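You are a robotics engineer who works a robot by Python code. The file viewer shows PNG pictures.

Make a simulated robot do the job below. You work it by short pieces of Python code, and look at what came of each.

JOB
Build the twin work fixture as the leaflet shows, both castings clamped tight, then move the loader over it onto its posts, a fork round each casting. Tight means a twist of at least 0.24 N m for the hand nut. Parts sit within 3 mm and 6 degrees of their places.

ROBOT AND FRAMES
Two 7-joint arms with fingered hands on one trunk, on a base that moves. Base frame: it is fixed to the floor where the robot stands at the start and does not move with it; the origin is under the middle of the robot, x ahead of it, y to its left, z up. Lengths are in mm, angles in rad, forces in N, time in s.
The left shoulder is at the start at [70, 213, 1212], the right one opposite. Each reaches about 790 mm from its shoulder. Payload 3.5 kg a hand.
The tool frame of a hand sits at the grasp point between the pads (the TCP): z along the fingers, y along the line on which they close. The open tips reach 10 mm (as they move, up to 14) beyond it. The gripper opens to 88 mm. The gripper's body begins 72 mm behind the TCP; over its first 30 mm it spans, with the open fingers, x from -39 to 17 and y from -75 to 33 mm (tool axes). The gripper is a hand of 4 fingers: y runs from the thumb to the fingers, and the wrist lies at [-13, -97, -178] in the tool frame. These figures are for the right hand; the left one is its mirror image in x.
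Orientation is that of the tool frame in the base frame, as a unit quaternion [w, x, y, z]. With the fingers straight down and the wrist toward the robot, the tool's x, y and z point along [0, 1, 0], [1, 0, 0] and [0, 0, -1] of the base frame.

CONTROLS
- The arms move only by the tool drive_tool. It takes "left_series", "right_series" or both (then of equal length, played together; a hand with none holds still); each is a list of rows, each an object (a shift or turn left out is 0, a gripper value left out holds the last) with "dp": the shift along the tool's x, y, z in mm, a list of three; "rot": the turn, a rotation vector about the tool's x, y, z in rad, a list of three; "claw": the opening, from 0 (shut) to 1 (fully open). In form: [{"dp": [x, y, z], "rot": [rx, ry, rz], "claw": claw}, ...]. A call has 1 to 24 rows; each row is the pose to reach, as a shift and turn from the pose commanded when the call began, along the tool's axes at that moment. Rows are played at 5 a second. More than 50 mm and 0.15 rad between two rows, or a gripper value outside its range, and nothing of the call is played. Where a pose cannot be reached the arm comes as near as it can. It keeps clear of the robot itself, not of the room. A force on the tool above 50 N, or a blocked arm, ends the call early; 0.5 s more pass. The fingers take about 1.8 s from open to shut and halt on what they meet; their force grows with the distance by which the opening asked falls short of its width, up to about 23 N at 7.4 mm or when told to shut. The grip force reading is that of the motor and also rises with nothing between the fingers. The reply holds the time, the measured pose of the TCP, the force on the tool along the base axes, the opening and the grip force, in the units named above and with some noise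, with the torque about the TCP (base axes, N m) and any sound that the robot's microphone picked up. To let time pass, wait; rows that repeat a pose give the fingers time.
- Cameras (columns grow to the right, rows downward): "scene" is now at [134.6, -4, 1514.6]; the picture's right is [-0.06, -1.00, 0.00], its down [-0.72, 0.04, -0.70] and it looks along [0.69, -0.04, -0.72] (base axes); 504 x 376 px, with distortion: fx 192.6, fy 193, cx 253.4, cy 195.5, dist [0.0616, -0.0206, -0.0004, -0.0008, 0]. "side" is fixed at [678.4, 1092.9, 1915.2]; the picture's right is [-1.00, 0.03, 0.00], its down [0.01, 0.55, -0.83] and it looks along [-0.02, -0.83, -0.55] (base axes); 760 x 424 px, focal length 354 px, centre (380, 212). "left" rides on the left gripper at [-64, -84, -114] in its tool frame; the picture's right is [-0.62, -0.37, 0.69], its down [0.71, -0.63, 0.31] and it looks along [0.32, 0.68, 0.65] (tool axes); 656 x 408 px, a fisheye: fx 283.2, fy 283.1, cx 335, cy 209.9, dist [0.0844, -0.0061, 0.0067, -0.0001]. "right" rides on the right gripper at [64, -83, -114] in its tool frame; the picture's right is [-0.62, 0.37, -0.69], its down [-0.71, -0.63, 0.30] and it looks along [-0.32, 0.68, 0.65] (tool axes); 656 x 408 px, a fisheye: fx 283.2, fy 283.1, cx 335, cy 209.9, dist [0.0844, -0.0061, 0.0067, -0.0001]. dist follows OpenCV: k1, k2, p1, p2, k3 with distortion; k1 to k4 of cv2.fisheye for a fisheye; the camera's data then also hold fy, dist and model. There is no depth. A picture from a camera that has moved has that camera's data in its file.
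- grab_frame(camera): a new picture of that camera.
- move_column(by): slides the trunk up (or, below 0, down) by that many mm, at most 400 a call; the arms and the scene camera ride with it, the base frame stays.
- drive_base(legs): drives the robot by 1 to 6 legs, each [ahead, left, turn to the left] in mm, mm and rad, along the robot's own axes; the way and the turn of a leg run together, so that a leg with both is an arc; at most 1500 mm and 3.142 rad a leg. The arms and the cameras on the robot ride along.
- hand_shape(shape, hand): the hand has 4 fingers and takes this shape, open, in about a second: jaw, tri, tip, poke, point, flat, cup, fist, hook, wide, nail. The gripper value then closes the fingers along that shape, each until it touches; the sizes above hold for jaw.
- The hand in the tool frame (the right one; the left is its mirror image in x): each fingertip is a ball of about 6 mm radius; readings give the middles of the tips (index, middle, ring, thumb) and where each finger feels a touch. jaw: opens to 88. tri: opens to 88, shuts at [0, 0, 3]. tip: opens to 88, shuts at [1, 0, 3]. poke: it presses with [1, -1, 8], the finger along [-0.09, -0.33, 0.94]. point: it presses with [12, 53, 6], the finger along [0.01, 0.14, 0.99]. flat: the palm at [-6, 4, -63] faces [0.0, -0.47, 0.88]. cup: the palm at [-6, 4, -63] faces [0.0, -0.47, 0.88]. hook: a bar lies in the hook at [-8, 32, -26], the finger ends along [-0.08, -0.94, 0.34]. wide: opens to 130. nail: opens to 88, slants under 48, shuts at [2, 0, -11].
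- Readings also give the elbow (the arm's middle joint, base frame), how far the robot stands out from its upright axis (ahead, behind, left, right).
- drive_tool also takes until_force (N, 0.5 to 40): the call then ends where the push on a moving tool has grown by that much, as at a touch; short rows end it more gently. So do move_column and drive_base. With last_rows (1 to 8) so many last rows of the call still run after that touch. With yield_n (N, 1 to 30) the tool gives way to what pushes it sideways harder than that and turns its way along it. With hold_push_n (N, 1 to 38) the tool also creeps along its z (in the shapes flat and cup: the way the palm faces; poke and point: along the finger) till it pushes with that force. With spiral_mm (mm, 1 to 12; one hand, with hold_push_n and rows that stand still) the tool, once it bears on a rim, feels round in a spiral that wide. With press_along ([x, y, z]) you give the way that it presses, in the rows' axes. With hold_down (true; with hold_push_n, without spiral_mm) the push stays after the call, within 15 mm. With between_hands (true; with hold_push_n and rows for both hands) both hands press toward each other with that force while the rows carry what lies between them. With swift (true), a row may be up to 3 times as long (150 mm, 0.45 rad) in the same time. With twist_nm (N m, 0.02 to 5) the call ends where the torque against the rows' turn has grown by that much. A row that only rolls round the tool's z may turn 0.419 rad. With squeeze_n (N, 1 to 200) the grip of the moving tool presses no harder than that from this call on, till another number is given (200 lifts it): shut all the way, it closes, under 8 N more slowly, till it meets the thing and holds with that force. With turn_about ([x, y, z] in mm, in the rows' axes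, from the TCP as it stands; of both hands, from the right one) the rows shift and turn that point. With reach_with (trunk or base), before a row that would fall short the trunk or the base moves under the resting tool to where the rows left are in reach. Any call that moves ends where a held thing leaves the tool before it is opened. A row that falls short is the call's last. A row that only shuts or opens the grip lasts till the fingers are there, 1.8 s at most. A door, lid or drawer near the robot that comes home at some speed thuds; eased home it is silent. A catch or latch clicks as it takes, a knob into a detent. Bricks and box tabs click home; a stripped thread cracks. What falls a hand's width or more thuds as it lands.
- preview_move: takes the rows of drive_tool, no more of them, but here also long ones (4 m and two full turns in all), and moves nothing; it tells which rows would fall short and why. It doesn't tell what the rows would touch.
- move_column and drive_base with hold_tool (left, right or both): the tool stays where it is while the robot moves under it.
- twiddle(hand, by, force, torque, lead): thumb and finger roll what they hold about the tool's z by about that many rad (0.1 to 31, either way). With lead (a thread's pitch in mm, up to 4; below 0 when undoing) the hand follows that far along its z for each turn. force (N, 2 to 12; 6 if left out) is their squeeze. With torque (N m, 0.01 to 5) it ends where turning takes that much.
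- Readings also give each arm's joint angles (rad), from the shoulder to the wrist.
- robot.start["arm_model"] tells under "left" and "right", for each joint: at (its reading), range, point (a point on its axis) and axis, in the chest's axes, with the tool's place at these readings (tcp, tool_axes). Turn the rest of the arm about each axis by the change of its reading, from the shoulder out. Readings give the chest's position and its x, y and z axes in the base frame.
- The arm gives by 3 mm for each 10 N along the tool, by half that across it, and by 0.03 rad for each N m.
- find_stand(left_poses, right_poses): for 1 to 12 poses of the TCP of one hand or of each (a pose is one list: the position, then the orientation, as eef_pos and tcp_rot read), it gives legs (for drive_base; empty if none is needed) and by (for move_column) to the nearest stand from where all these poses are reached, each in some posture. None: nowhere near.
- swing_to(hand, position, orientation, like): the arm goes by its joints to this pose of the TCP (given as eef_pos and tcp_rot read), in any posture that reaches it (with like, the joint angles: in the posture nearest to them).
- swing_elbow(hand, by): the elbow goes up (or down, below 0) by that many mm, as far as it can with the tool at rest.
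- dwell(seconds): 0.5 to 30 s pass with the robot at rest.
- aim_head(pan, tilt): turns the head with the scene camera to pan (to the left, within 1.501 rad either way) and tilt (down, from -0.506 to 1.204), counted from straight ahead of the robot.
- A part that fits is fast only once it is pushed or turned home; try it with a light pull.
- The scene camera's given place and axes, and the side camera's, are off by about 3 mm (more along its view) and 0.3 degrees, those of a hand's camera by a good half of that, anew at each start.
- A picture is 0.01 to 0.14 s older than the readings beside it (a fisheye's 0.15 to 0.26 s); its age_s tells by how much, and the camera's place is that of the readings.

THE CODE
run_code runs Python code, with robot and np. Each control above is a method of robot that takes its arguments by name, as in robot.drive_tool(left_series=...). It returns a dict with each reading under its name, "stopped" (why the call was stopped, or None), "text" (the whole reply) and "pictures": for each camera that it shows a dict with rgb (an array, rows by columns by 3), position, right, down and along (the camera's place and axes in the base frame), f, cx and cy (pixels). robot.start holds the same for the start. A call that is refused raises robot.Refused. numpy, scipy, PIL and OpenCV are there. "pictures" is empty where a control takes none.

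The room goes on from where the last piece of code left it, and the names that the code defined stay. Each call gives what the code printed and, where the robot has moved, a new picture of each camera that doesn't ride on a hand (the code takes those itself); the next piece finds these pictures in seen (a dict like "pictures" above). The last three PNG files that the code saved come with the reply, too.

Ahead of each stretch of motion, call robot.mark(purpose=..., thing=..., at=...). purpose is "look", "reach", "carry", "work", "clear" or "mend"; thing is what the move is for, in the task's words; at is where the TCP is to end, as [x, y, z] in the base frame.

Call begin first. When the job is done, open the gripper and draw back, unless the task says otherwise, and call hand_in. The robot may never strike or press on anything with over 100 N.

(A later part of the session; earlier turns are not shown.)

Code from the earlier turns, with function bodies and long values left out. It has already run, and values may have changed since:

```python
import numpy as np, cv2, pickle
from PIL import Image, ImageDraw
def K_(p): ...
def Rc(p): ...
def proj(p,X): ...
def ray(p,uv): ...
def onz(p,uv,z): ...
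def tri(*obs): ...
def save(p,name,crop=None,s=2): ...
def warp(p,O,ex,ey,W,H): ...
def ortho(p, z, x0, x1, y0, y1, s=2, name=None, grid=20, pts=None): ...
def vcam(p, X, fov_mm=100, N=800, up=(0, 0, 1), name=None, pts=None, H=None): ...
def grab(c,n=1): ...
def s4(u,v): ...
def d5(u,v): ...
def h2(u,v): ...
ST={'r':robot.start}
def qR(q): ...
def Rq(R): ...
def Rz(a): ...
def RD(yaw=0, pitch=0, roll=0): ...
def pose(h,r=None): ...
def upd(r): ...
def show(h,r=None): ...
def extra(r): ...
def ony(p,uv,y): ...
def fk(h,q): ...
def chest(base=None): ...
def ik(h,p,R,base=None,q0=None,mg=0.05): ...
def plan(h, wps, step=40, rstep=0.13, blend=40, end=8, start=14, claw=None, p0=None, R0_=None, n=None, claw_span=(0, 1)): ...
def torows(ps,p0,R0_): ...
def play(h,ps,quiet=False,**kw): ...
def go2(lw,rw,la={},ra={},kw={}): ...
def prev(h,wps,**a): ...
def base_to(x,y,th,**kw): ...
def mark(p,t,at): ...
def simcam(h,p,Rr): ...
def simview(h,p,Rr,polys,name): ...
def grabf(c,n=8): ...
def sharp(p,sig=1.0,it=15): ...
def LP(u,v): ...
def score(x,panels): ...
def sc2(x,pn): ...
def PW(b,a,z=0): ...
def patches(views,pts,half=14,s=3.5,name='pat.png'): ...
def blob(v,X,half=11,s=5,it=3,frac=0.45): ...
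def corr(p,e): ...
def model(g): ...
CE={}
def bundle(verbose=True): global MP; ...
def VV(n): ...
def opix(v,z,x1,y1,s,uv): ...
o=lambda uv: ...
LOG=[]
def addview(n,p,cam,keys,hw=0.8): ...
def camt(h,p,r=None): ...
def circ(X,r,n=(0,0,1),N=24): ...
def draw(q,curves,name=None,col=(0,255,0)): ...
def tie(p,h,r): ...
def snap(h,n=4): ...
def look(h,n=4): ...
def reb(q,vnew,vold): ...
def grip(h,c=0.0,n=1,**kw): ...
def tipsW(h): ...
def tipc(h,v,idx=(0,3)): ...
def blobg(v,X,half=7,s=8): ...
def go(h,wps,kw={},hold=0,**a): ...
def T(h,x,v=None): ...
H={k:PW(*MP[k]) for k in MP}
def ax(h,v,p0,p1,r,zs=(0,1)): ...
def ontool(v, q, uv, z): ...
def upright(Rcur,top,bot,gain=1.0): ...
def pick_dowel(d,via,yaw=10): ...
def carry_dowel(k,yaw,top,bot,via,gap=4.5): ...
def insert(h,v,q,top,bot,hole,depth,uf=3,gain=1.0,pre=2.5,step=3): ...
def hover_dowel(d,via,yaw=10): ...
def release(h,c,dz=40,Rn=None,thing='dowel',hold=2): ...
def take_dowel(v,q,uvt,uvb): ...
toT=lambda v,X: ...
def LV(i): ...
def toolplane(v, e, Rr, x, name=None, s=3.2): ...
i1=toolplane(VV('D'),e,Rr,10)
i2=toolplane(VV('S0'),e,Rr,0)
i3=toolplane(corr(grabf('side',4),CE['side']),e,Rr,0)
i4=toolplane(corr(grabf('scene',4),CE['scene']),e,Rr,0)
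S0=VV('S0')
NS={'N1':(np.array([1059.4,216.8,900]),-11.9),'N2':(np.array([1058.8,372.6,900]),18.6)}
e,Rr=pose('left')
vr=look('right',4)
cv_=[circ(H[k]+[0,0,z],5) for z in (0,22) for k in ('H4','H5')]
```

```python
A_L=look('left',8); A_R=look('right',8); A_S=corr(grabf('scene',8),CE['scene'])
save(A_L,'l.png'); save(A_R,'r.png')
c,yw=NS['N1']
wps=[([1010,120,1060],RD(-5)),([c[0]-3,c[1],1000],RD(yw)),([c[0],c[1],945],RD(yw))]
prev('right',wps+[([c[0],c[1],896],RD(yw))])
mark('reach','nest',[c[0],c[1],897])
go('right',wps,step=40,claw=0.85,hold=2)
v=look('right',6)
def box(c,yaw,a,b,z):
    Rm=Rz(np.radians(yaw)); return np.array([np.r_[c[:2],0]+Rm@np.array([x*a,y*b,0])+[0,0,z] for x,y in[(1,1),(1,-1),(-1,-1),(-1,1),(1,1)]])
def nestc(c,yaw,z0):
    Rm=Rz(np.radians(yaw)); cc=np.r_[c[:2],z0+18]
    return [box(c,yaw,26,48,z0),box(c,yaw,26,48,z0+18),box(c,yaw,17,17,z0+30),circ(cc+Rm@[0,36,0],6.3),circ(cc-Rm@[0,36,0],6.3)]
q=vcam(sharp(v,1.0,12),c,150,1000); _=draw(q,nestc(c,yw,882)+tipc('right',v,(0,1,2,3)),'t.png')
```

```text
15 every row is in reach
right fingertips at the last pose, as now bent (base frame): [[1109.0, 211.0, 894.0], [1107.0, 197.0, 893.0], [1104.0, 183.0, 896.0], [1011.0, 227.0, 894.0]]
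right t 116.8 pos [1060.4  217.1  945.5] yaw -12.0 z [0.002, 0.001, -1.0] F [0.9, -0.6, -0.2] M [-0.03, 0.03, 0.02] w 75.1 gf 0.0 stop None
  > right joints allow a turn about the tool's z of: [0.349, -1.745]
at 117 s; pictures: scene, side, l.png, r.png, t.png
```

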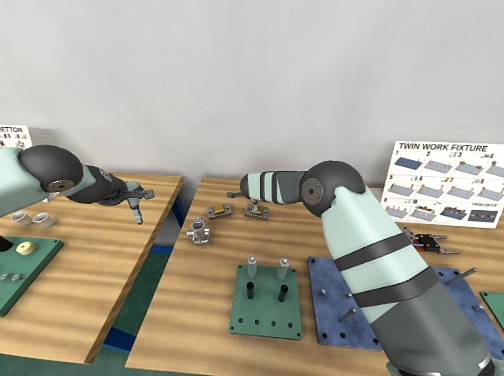

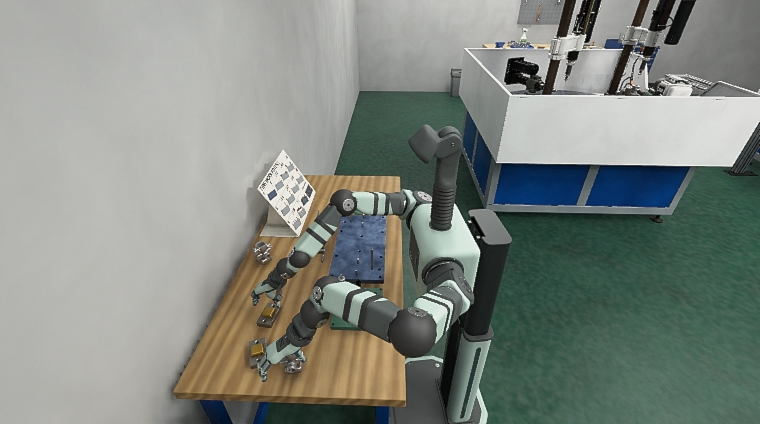

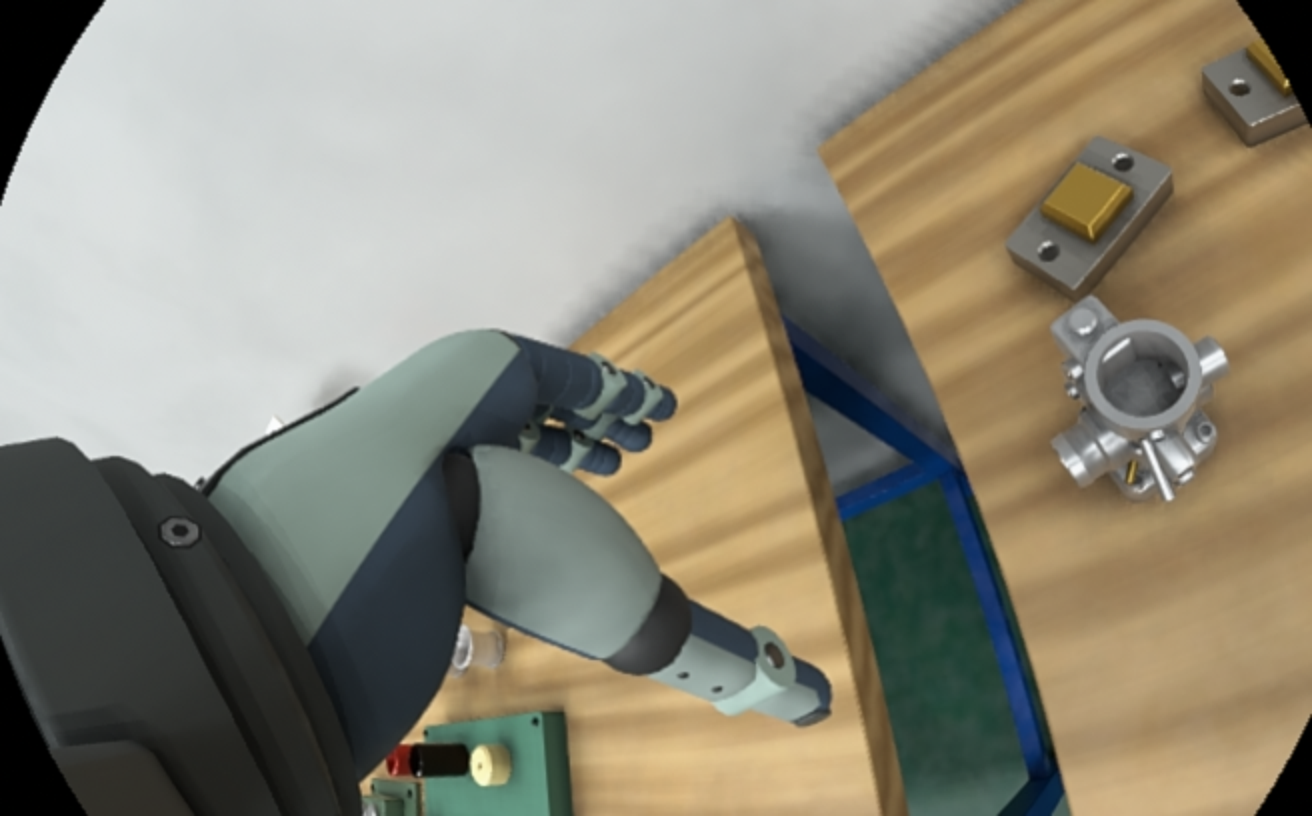

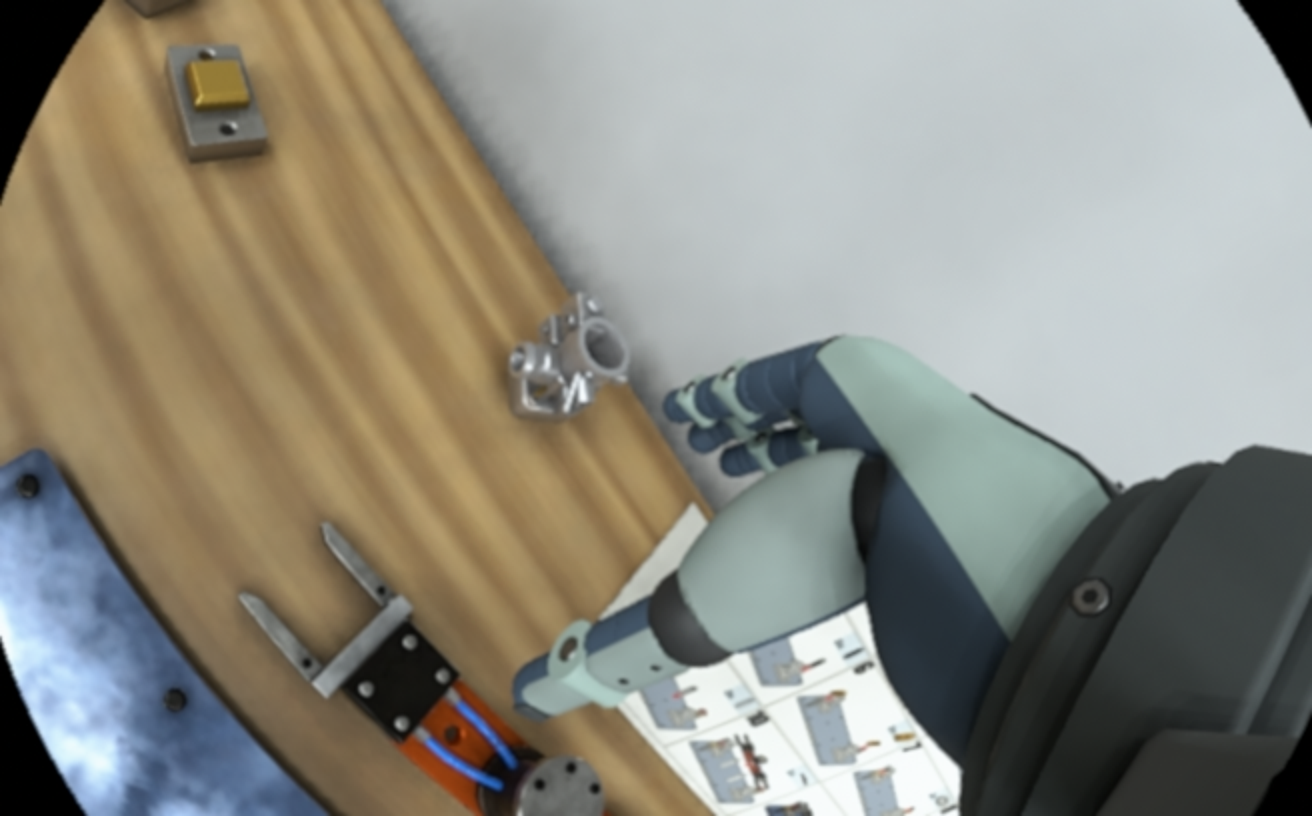

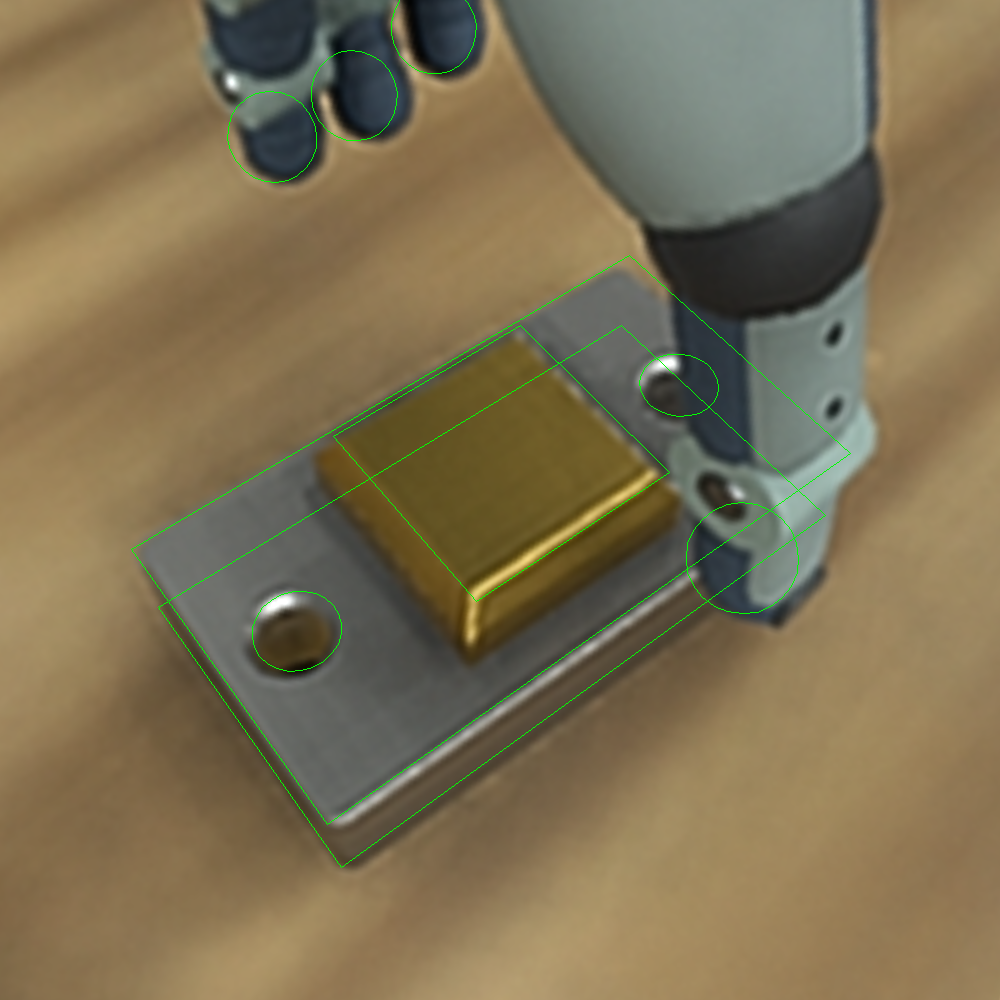

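```python
h1=onz(q,(291,635),900); h2_=onz(q,(675,389),900); c=(h1+h2_)/2; yw=np.degrees(np.arctan2(-(h1-h2_)[0],(h1-h2_)[1])); print(c,yw,np.linalg.norm(h1-h2_))
NS['N1']=(c,yw); e,Rr=pose('right'); Rt=RD(yw)
g=c+Rt@np.array([2,0,0])+(e-v['eef']); g[2]=896
go('right',[(g+[0,0,20],Rt),(g,Rt)],step=16)
grip('right',0.0,2)
v1=look('right',4)
e,Rr=pose('right'); mark('carry','nest',e+[0,0,25])
go('right',[(e+[0,0,25],None)],step=10,hold=2); print(ST['r']['right_fingertips'],ST['r']['right_mean force'])
v2=look('right',6); q=vcam(sharp(v2,1.0,12),T('right',[0,0,0]),150,800); q1=vcam(sharp(v1,1.0,12),T('right',[0,0,0],v1),150,800)
Image.fromarray(np.hstack([draw(q1,nestc(c,yw,882)),draw(q,nestc(c+v2['eef']-v1['eef'],yw,882+v2['eef'][2]-v1['eef'][2]))])).save('t.png')
```

```text
[1059.47  217.89  900.  ] -12.036594977700405 71.93852248390479
right t 118.1 pos [1059.4  219.2  895. ] yaw -12.0 z [-0.002, -0.001, -1.0] F [-0.3, -0.3, -0.3] M [-0.02, 0.01, -0.01] w 75.1 gf 0.1 stop None
  > right joints allow a turn about the tool's z of: [0.349, -1.745]
right t 120.0 pos [1058.1  218.5  895.9] yaw -12.0 z [-0.002, -0.001, -1.0] F [0.8, -0.7, 0.1] M [-0.03, -0.01, 0.09] w 46.8 gf 23.1 stop None
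  > right_touch: [[5.0, 28.2, 3.2], [-9.4, 28.5, 2.4], [-22.7, 28.2, -0.4], [-1.3, -26.6, 2.9]]
  > right joints allow a turn about the tool's z of: [0.349, -1.745]
  tips [[4.6, 30.9, 3.5], [-9.2, 31.6, 3.6], [-23.4, 31.8, -0.5], [-0.1, -29.2, 2.9]]
right t 121.2 pos [1060.   219.5  921.6] yaw -11.9 z [-0.002, -0.001, -1.0] F [0.0, -0.4, -9.6] M [-0.01, 0.01, 0.01] w 42.7 gf 22.4 stop None
  > right_touch: [[4.9, 28.3, 2.9], [-9.4, 27.6, 2.6], [-22.6, 27.6, 1.6], [1.1, -25.6, 2.8]]
  > right joints allow a turn about the tool's z of: [0.349, -1.745]
[[4.6, 30.9, 3.5], [-9.2, 31.3, 3.8], [-22.9, 30.6, 0.8], [0.4, -30.9, 2.8]] [-0.07, -0.11, -8.78]
at 121 s; pictures: scene, side, t.png
```

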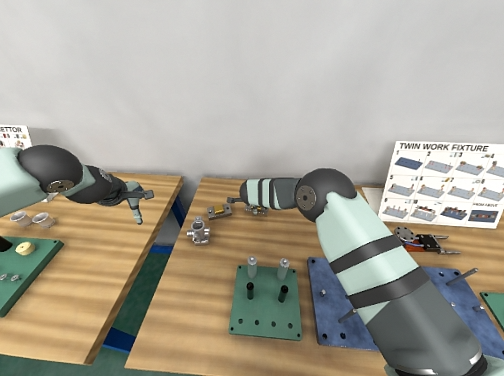

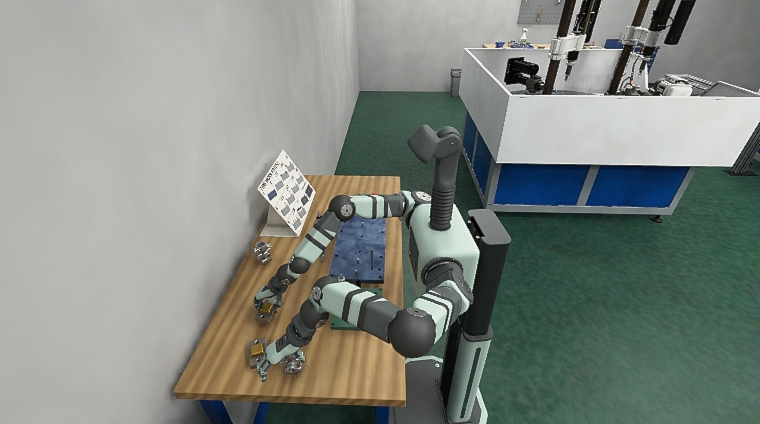

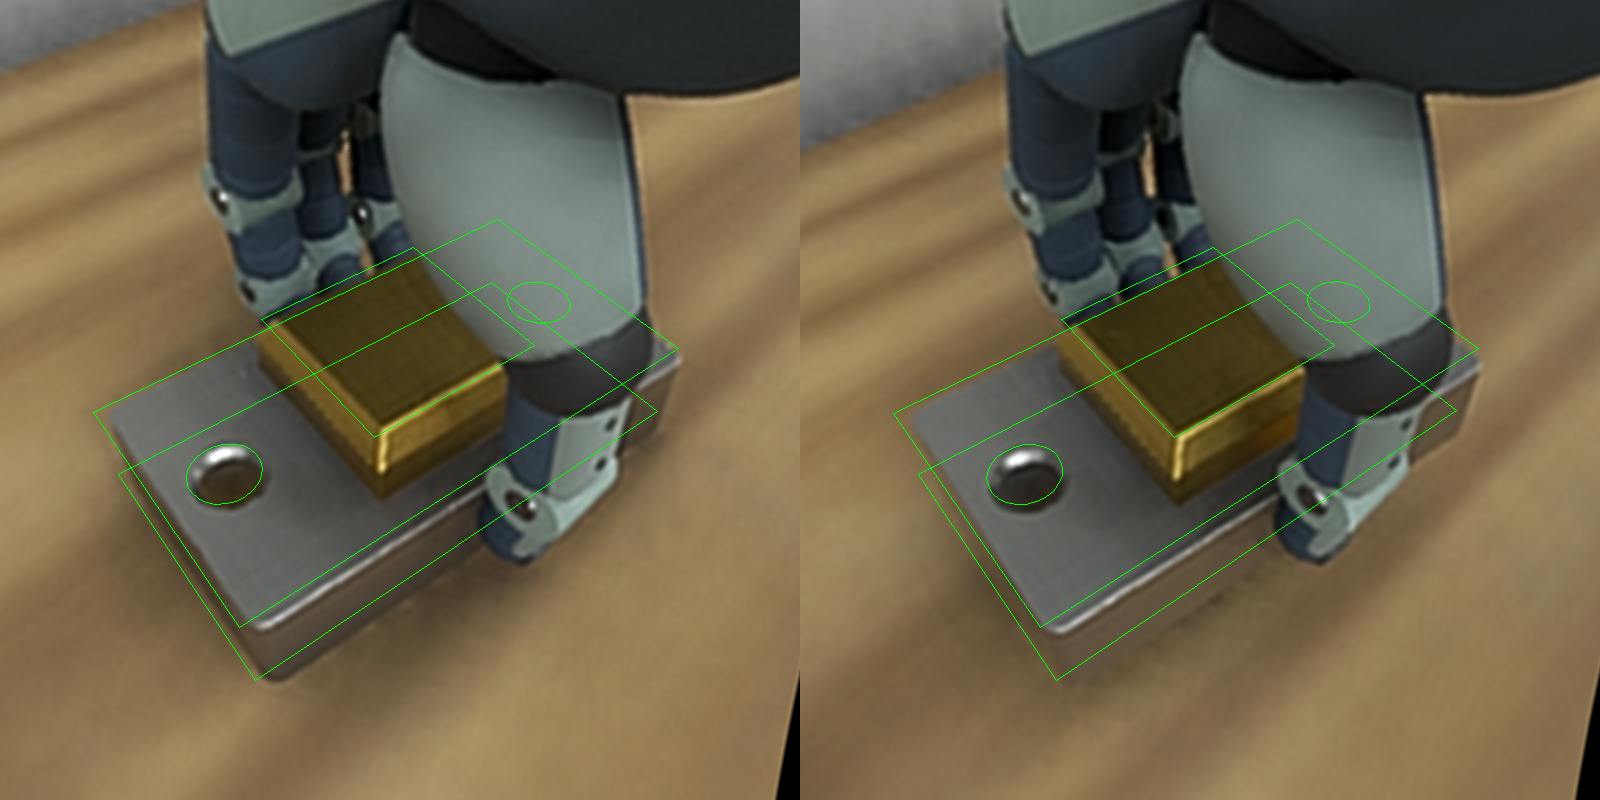

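```python
def go2(lw,rw,la={},ra={},kw={},hold=0):
    a=plan('left',lw,**la); b=plan('right',rw,**ra); N=max(len(a),len(b))
    a=plan('left',lw,n=N,**la); b=plan('right',rw,n=N,**ra)
    a+=[list(a[-1]) for _ in range(hold)]; b+=[list(b[-1]) for _ in range(hold)]
    pl,Rl=pose('left'); pr,Rr=pose('right')
    while a:
        k=len(a) if len(a)<=24 else int(np.ceil(len(a)/np.ceil(len(a)/24)))
        ca,a=a[:k],a[k:]; cb,b=b[:k],b[k:]
        r=upd(robot.drive_tool(left_series=torows(ca,pl,Rl),right_series=torows(cb,pr,Rr),**kw))
        pl,Rl=ca[-1][:2]; pr,Rr=cb[-1][:2]
        if r['stopped']: break
    show('left');show('right');extra(r); return r
def tview(v,X,fov=150,N=800,sig=1.0):
    # view fixed to the tool
    return vcam(sharp(v,sig,10),T('',X,v),fov,N,up=-v['Rt'][:,2])
c,yw=NS['N2']
mark('reach','nest',[c[0],c[1],897])
go2([([1000,470,1060],RD(18)),([c[0],c[1]+5,1000],RD(yw)),([c[0],c[1],945],RD(yw))],[([1020,130,945],RD(-5)),([965,60,950],RD(4.5))],la=dict(claw=0.85,step=30),ra=dict(step=25),hold=2)
v3=look('right',6); print(ST['r']['right_fingertips'])
Image.fromarray(np.hstack([tview(x,[0,0,0])['rgb'] for x in (v2,v3)])).save('t2.png')
v=look('left',6); q=vcam(sharp(v,0.8,8),c,150,1000); _=draw(q,nestc(c,yw,882),'t.png'); A_L2=v; save(v,'l.png')
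```

```text
left t 125.1 pos [1057.   371.1  944.9] yaw 18.2 z [-0.001, -0.002, -1.0] F [-0.1, 0.3, -0.7] M [0.03, -0.02, -0.01] w 74.9 gf 0.1 stop None
right t 125.1 pos [962.1  60.5 948.3] yaw 4.5 z [-0.004, 0.004, -1.0] F [-1.4, 0.0, -8.6] M [0.01, 0.03, 0.0] w 42.7 gf 23.0 stop None
  > right_touch: [[4.6, 28.5, 3.6], [-9.1, 28.2, 3.1], [-22.9, 27.5, -0.9], [-0.1, -26.2, 2.7]]
  > left joints allow a turn about the tool's z of: [1.745, -0.524]
  > right joints allow a turn about the tool's z of: [4.014, -4.014]
[[4.6, 30.9, 3.5], [-9.2, 31.3, 3.8], [-23.5, 30.8, 0.5], [0.3, -29.9, 2.5]]
at 125 s; pictures: scene, side, t2.png, t.png, l.png
```

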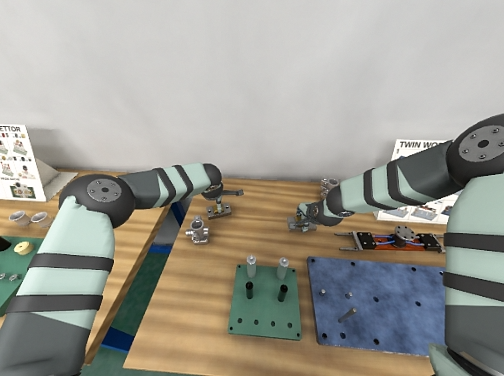

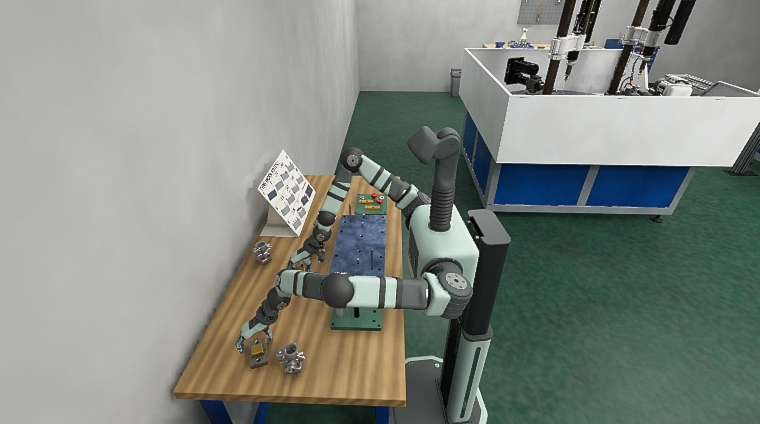

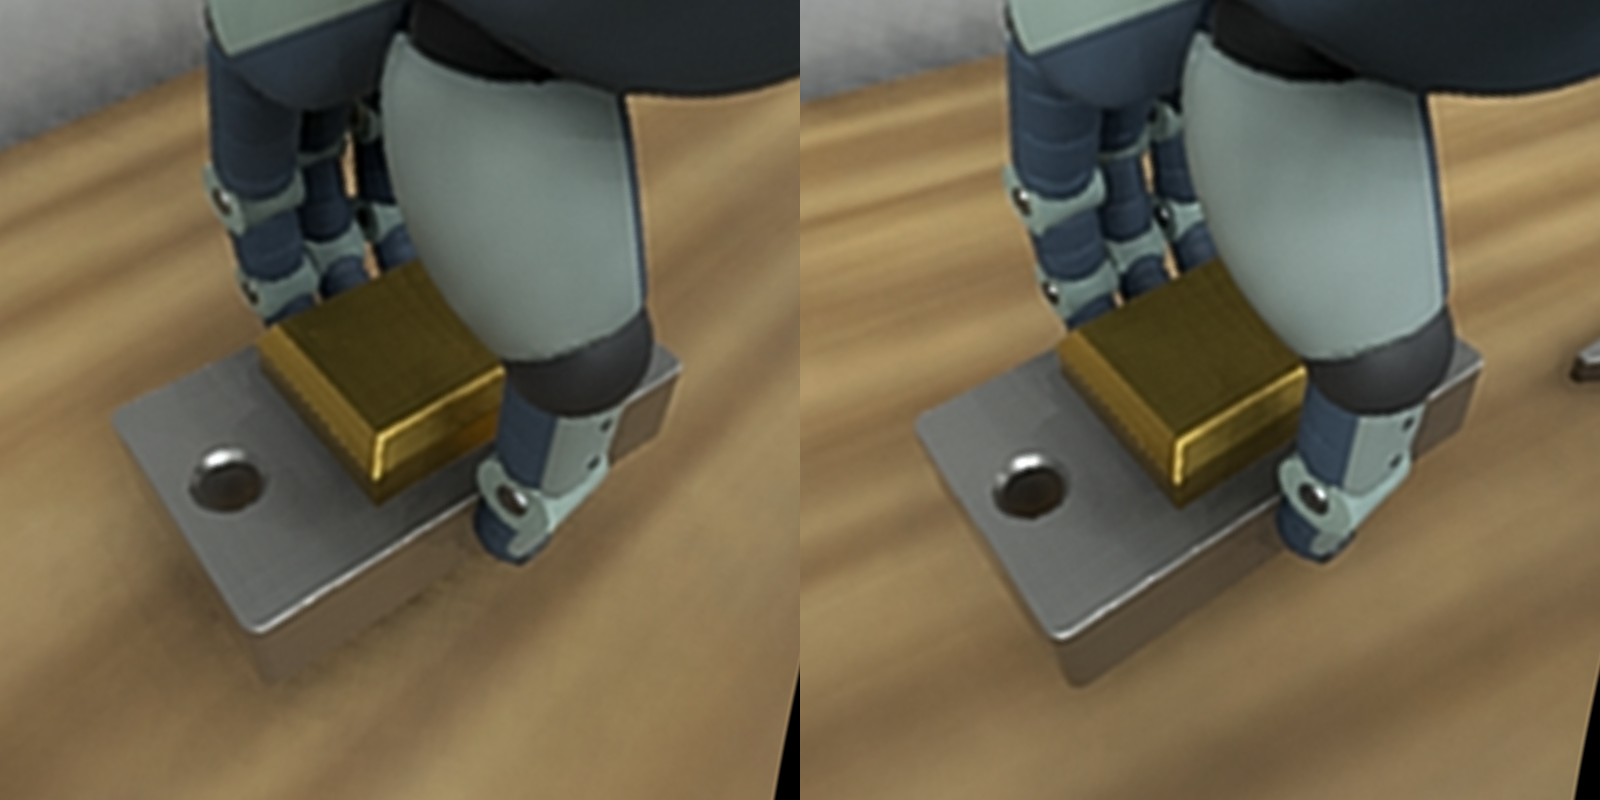

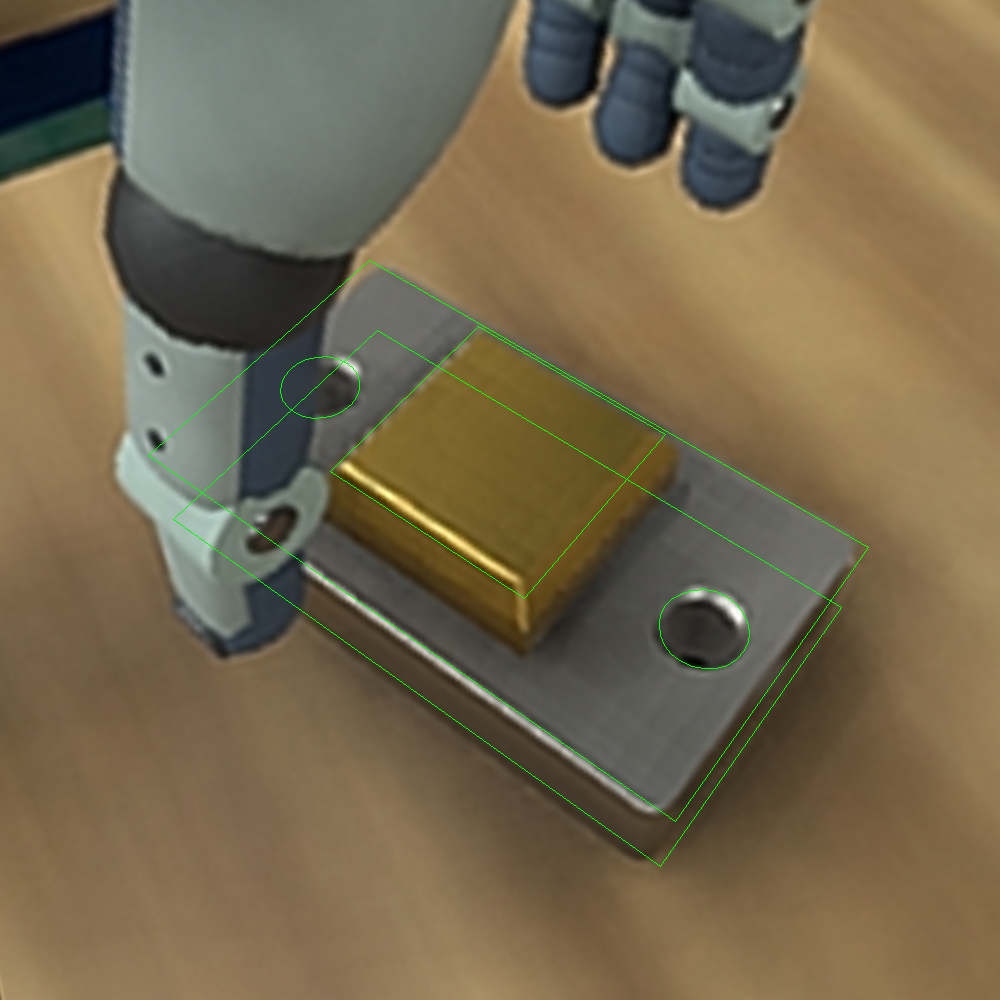

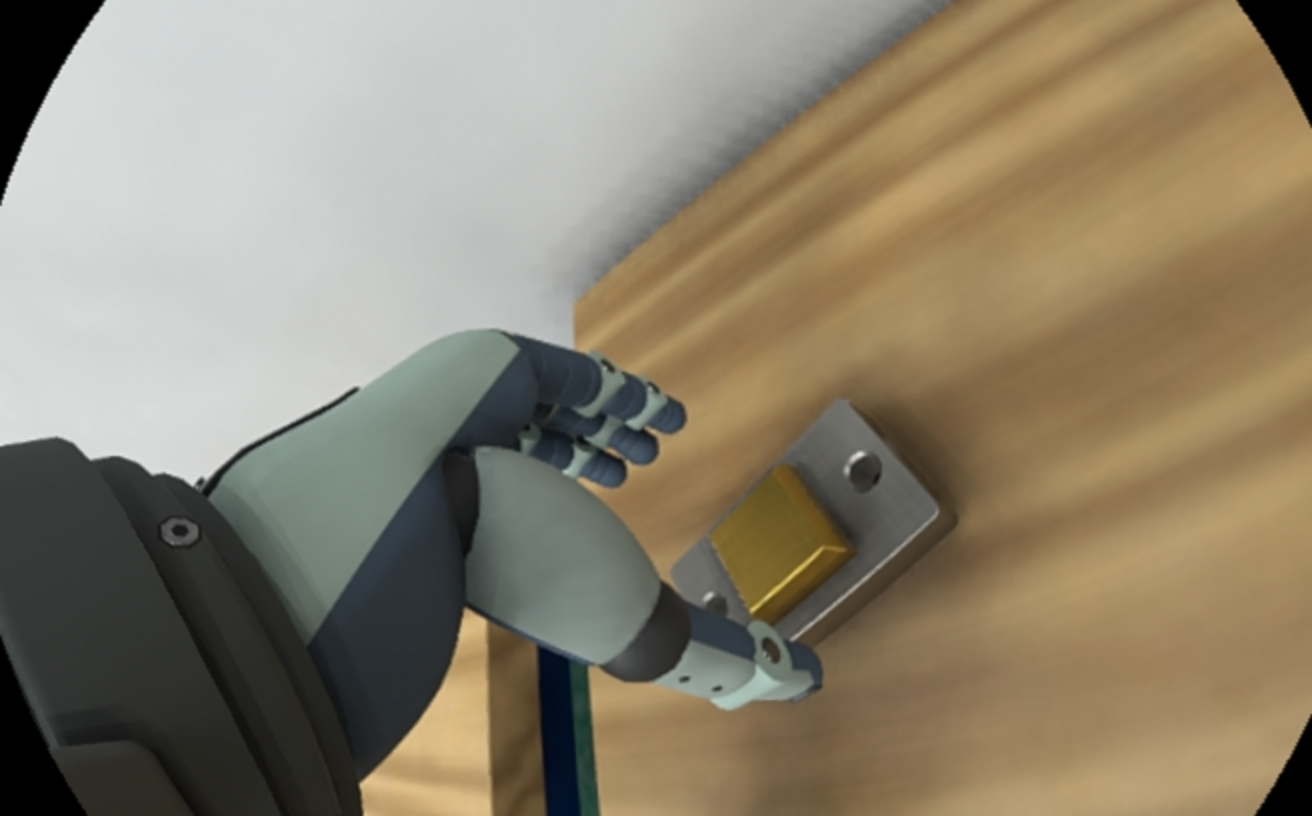

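```python
h1=onz(q,(703,627),900); h2_=onz(q,(323,386),900); c=(h1+h2_)/2; yw=np.degrees(np.arctan2(-(h2_-h1)[0],(h2_-h1)[1])); print(c,yw,np.linalg.norm(h1-h2_))
NS['N2']=(c,yw); e,Rr=pose('left'); Rt=RD(yw)
g=c+Rt@np.array([-4,0,0])+(e-v['eef']); g[2]=896
go('left',[(g+[0,0,20],Rt),(g,Rt)],step=18)
grip('left',0.0,1,squeeze_n=200)
u1=look('left',4)
B0=np.array([420,215,0.08]); Bnow=ST['r']['robot x, y, heading']; BH=(235,-180,-0.06)
def rel(p,Bfrom,Bto):
    # world point at stand Bto that rides to p at stand Bfrom
    l=Rz(Bfrom[2]).T@(np.array(p,float)-[Bfrom[0],Bfrom[1],0]); return Rz(Bto[2])@l+[Bto[0],Bto[1],0]
SL=PW(0,168.25); SR=PW(0,-168.25); print(SL,SR)
pl=rel([SL[0]+15,SL[1],1055],BH,Bnow); pr=rel([SR[0]-10,SR[1],1055],BH,Bnow); print(pl,pr)
e,Rr=pose('left'); er,_=pose('right'); mark('carry','nests',pl)
r=go2([(e+[0,0,100],None),(pl+[60,-10,0],RD(10)),(pl,RD(4.5))],[(er+[-5,0,60],None),(pr,RD(4.5))],la=dict(step=30),ra=dict(step=25))
u2=look('left',4); v4=look('right',4)
Image.fromarray(np.vstack([np.hstack([tview(x,[0,0,0],N=700)['rgb'] for x in (u1,u2)]),np.hstack([tview(x,[0,0,0],N=700)['rgb'] for x in (v3,v4)])])).save('t2.png')
```

```text
[1059.03  372.71  900.  ] 18.35745695160905 71.53896019122493
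left t 126.2 pos [1059.6  371.1  894.5] yaw 18.6 z [-0.006, -0.001, -1.0] F [0.1, -0.6, 0.3] M [0.0, -0.02, 0.0] w 74.9 gf 0.1 stop None
  > right_touch: [[4.9, 28.3, 2.8], [-9.4, 28.6, 2.6], [-23.0, 26.8, -0.2], [0.4, -25.9, 2.9]]
  > left joints allow a turn about the tool's z of: [1.571, -0.524]
left t 127.7 pos [1060.   369.5  895.4] yaw 18.6 z [-0.006, -0.001, -1.0] F [0.1, 0.2, 0.2] M [-0.03, 0.01, -0.05] w 48.7 gf 23.2 stop None
  > left_touch: [[-4.7, 27.6, 3.0], [9.5, 27.5, 2.8], [23.0, 28.0, 0.4], [-0.6, -25.7, 1.5]]
  > right_touch: [[4.5, 28.1, 2.6], [-9.2, 28.1, 4.0], [-23.6, 27.8, 0.6], [-1.4, -26.0, 2.9]]
  > left joints allow a turn about the tool's z of: [1.571, -0.524]
  tips [[-5.7, 30.3, 2.6], [9.3, 31.3, 3.2], [22.2, 32.3, -0.5], [0.5, -29.6, 1.9]]
[745.47  -7.2  902.12] [ 725.47 -343.11  902.12]
[ 914.91  454.14 1055.  ] [ 916.54  115.24 1055.  ]
left t 131.4 pos [ 915.2  453.4 1056.9] yaw 4.5 z [-0.0, 0.006, -1.0] F [0.1, -0.2, -8.9] M [-0.05, -0.02, 0.03] w 42.3 gf 22.9 stop None
right t 131.4 pos [ 917.8  115.6 1054.7] yaw 4.5 z [0.004, -0.001, -1.0] F [1.1, -0.8, -8.9] M [0.0, 0.02, 0.01] w 42.6 gf 23.0 stop None
  > left_touch: [[-4.9, 27.4, 2.8], [9.1, 27.7, 2.8], [22.5, 27.7, 1.3], [1.6, -26.1, 3.0]]
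  > right_touch: [[5.5, 27.9, 3.9], [-9.0, 28.2, 3.1], [-23.0, 27.8, 0.2], [0.0, -26.5, 2.9]]
  > left joints allow a turn about the tool's z of: [4.014, -2.094]
  > right joints allow a turn about the tool's z of: [1.396, -3.84]
at 131 s; pictures: scene, side, t2.png
```

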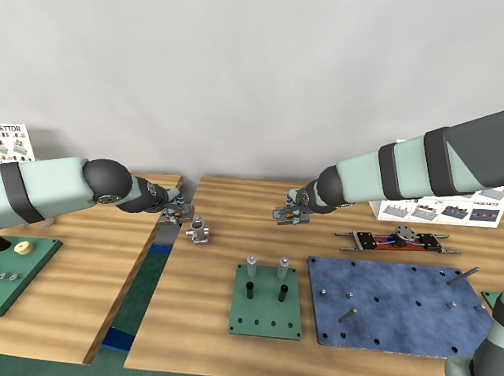

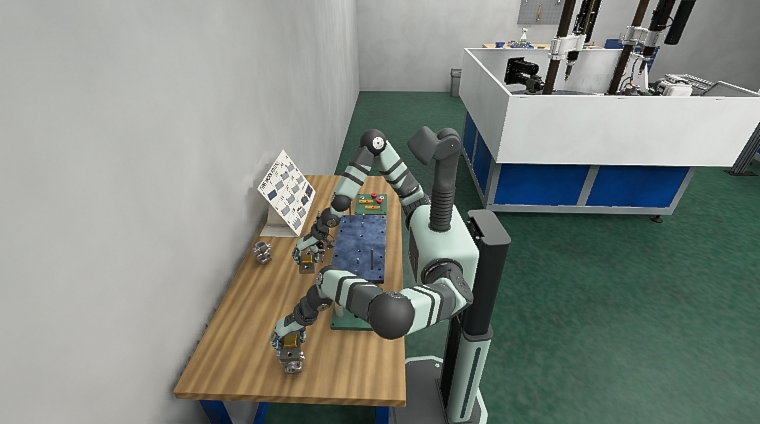

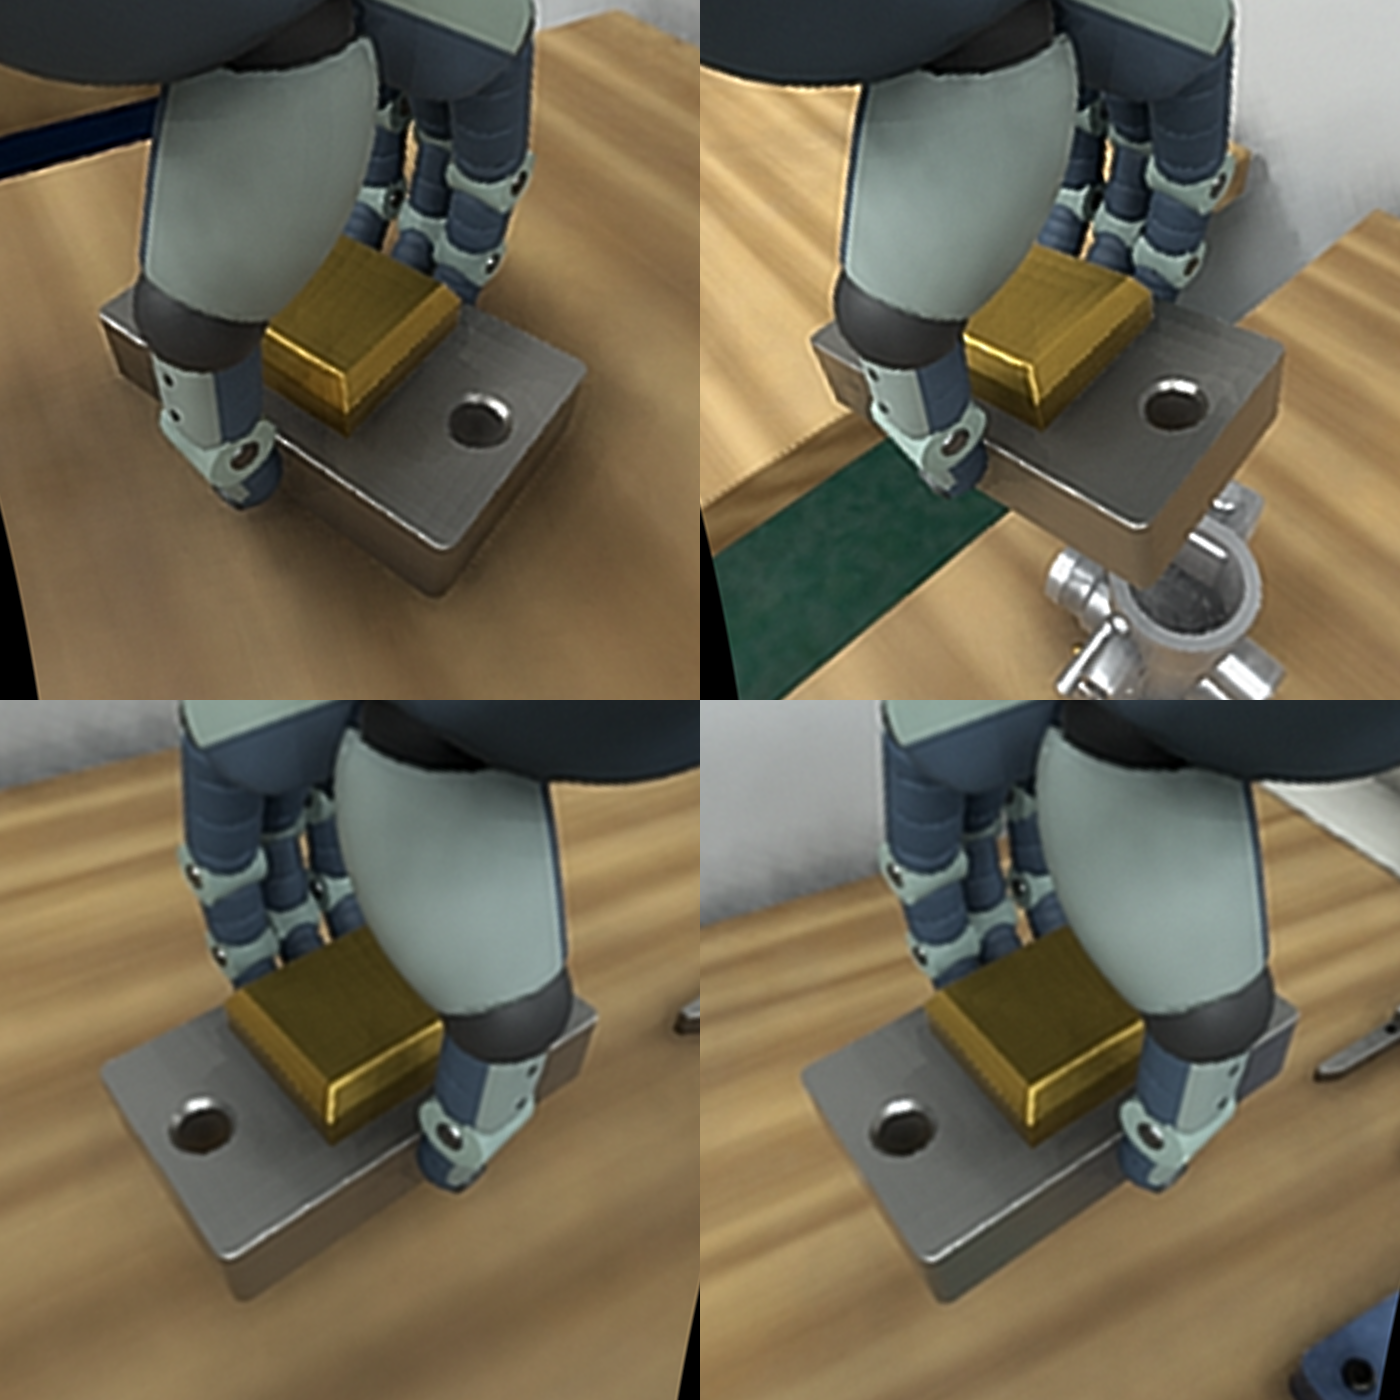

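```python
upd(robot.dwell(seconds=0.5)); print(ST['r']['left_touch'],ST['r']['left_fingertips'])
u3=look('left',4)
def shiftpx(a,b,X,w=12):
    u,vv=proj(a,T('',X,a))[0].astype(int); g=lambda p:cv2.cvtColor(p['f32'][vv-w:vv+w,u-w:u+w],cv2.COLOR_RGB2GRAY)
    M=np.eye(2,3,dtype=np.float32); cv2.findTransformECC(g(a),g(b),M,cv2.MOTION_TRANSLATION,(3,100,1e-6),None,1); return M[:,2]
print(shiftpx(u2,u3,[-30,0,-8]),shiftpx(u2,u3,[-12,-17,-14]))
print('right',shiftpx(v2,v3,[34,0,-4]),shiftpx(v3,v4,[34,0,-4]))
q=tview(u3,[0,0,0],N=1100); Image.fromarray(q['rgb']).save('t.png')
```

```text
[[-5.7, 28.3, 3.6], [9.1, 28.1, 2.6], [23.4, 28.7, 0.7], [0.0, -26.2, 3.1]] [[-5.7, 30.3, 2.6], [9.1, 30.8, 2.6], [23.2, 31.2, 1.4], [-0.1, -30.4, 2.8]]
[-0.13 -0.6 ] [ 0.26 -0.4 ]
right [-1.13  2.3 ] [-1.44  0.33]
at 132 s; pictures: scene, side, t.png
```

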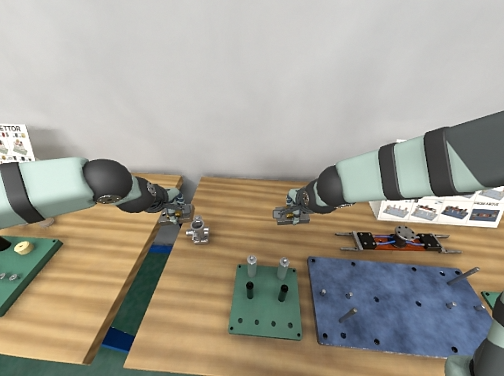

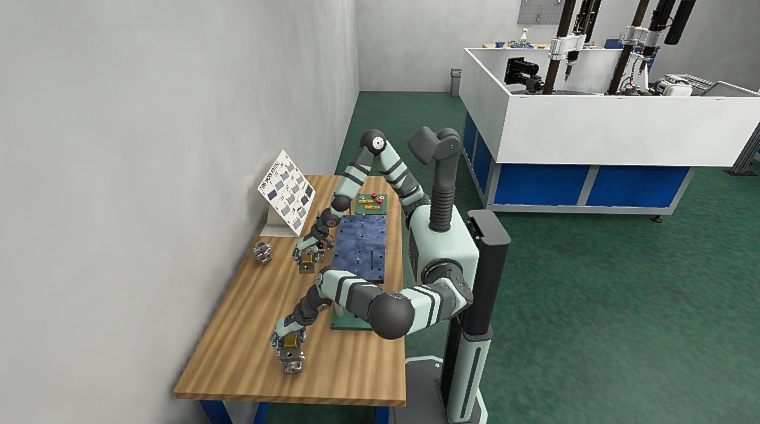

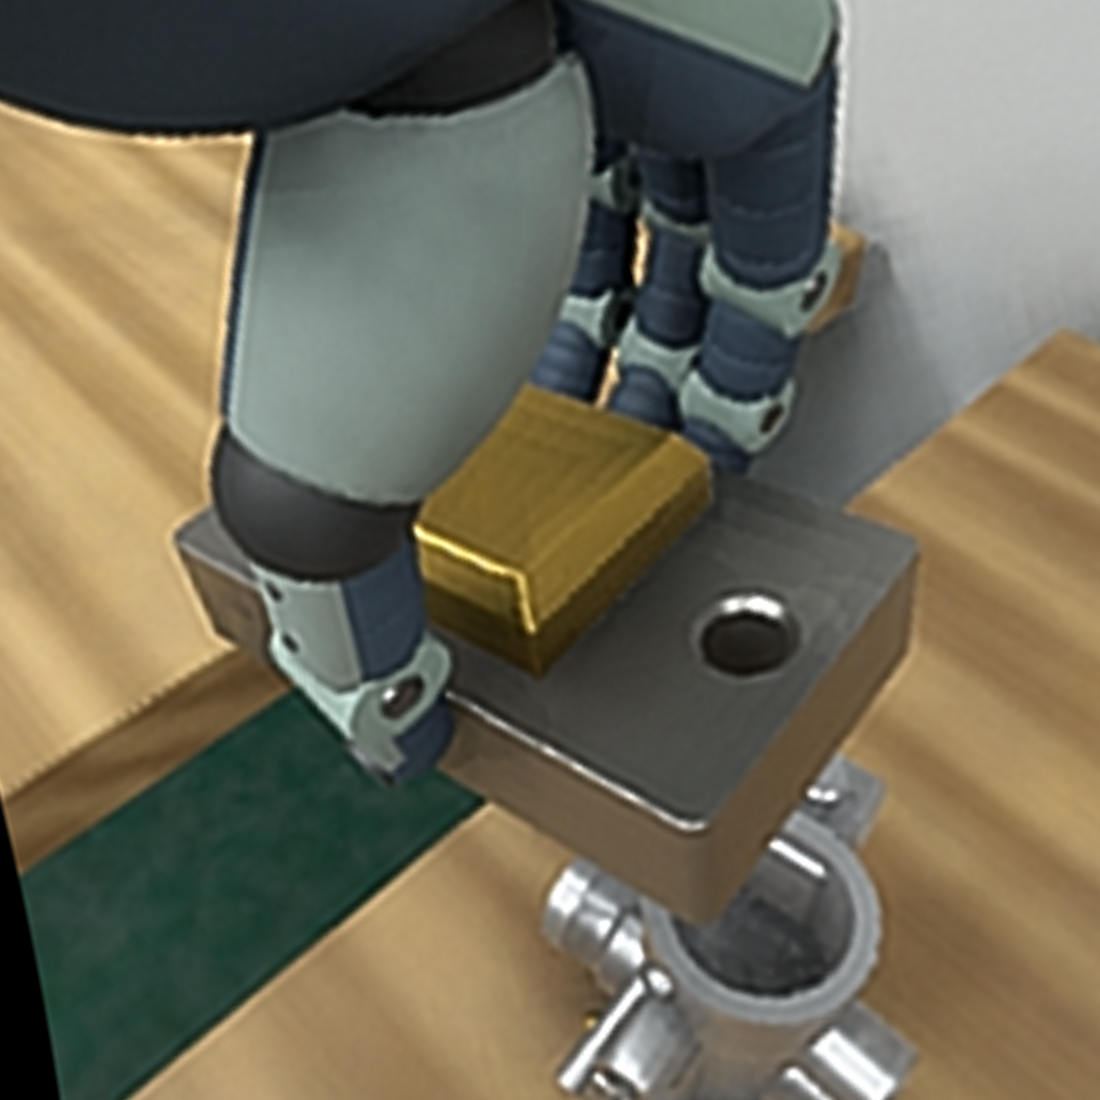

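```python
c,yw=NS['N2']; Rt=RD(yw); g0=np.array([1055,378,896.5]); mark('mend','nest',g0)
go('left',[([1045,392,1010],RD(15)),(g0+[0,0,14],Rt)],step=40,blend=60)
r=go('left',[(g0+[0,0,-2],Rt)],step=5,kw=dict(until_force=10))
grip('left',0.72,1)
e,Rr=pose('left')
ua=look('left',4)
go('left',[(e+Rr@np.array([4.5,0,0])+[0,0,895-e[2]],Rt)],step=5)
grip('left',0.0,1)
u1b=look('left',4); e,Rr=pose('left')
go('left',[(e+[0,0,22],None)],step=10,hold=2); print(ST['r']['left_mean force'])
u2b=look('left',4); v5=look('right',4)
Image.fromarray(np.vstack([np.hstack([tview(x,[0,0,0],N=700)['rgb'] for x in (u1b,u2b)]),np.hstack([tview(x,[0,0,0],N=700)['rgb'] for x in (ua,v5)])])).save('t2.png')
```

```text
left t 134.2 pos [1055.8  375.3  912.5] yaw 18.0 z [0.012, -0.001, -1.0] F [0.0, -0.6, -5.2] M [0.07, -0.02, 0.02] w 42.0 gf 22.7 stop None
  > left_touch: [[-4.7, 28.7, 2.6], [8.2, 27.9, 4.4], [24.0, 28.0, 6.5], [0.2, -26.0, 2.6]]
  > right_touch: [[5.9, 28.0, 2.9], [-8.7, 26.7, 3.6], [-23.5, 27.4, 0.2], [0.5, -25.5, 2.2]]
  > left joints allow a turn about the tool's z of: [1.571, -0.524]
left t 135.5 pos [1056.8  375.   906.8] yaw 18.6 z [0.008, 0.004, -1.0] F [0.1, -2.6, 1.1] M [0.05, -0.22, -0.13] w 38.5 gf 22.5 stop stopped in row 4 (left hand): the force on the tool changed by as much as was asked; the commanded pose now lies on the row's line, as far along as the tool got
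  > left_touch: [[-5.6, 28.8, 9.8], [8.7, 28.7, 8.8], [23.0, 23.2, -0.8], [0.1, -24.4, 3.0]]
  > right_touch: [[4.8, 28.1, 3.5], [-8.3, 27.2, 2.8], [-23.4, 27.3, -0.9], [0.9, -26.4, 1.7]]
  > left joints allow a turn about the tool's z of: [1.571, -0.524]
  > stopped in row 4 (left hand): the force on the tool changed by as much as was asked; the commanded pose now lies on the row's line, as far along as the tool got
left t 138.9 pos [1055.4  375.7  908.2] yaw 18.4 z [-0.004, 0.005, -1.0] F [0.0, 0.6, 0.0] M [0.0, 0.03, 0.0] w 64.4 gf 0.1 stop None
  > right_touch: [[5.1, 27.7, 1.9], [-8.8, 27.4, 2.1], [-22.8, 27.3, 0.3], [-0.2, -26.4, 2.0]]
  > left joints allow a turn about the tool's z of: [1.571, -0.524]
  tips [[-5.2, 38.2, 3.2], [8.9, 37.9, 4.1], [23.1, 38.0, 0.1], [0.5, -39.2, 2.4]]
left t 139.7 pos [1053.2  382.6  891. ] yaw 18.4 z [-0.005, -0.004, -1.0] F [-0.6, -1.7, 1.3] M [-0.03, -0.04, 0.01] w 64.1 gf 0.0 stop None
  > left_touch: [-, [7.8, 37.6, 10.9], -, -]
  > right_touch: [[5.0, 27.9, 3.3], [-9.0, 27.8, 3.4], [-23.1, 27.1, -0.2], [-0.1, -27.1, 2.2]]
  > left joints allow a turn about the tool's z of: [1.571, -0.524]
left t 141.2 pos [1053.3  383.1  890.5] yaw 18.4 z [-0.005, -0.004, -1.0] F [0.9, -0.1, -1.0] M [-0.01, -0.02, -0.02] w 44.3 gf 22.8 stop None
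  > left_touch: [[-4.7, 29.0, 3.4], [8.6, 27.9, 3.8], [23.0, 29.1, 0.7], [0.1, -25.6, 2.6]]
  > right_touch: [[4.6, 28.5, 3.1], [-8.5, 27.2, 2.4], [-23.0, 26.5, 0.6], [0.1, -27.4, 2.5]]
  > left joints allow a turn about the tool's z of: [1.571, -0.524]
  tips [[-4.7, 31.9, 2.8], [8.5, 31.6, 2.5], [23.6, 31.0, 0.2], [0.3, -28.9, 4.1]]
left t 142.6 pos [1053.3  383.7  911.1] yaw 18.4 z [-0.006, -0.005, -1.0] F [-0.6, 0.0, -8.6] M [0.01, 0.02, 0.02] w 43.0 gf 22.2 stop None
  > left_touch: [[-5.3, 28.2, 2.8], [9.1, 27.0, 3.2], [22.9, 27.1, -0.1], [-0.2, -26.1, 3.0]]
  > right_touch: [[5.1, 26.9, 4.4], [-7.7, 26.9, 3.2], [-22.8, 28.0, -0.5], [-1.1, -26.9, 2.2]]
  > left joints allow a turn about the tool's z of: [1.571, -0.524]
[0.04, 0.15, -8.76]
at 143 s; pictures: scene, side, t2.png
```

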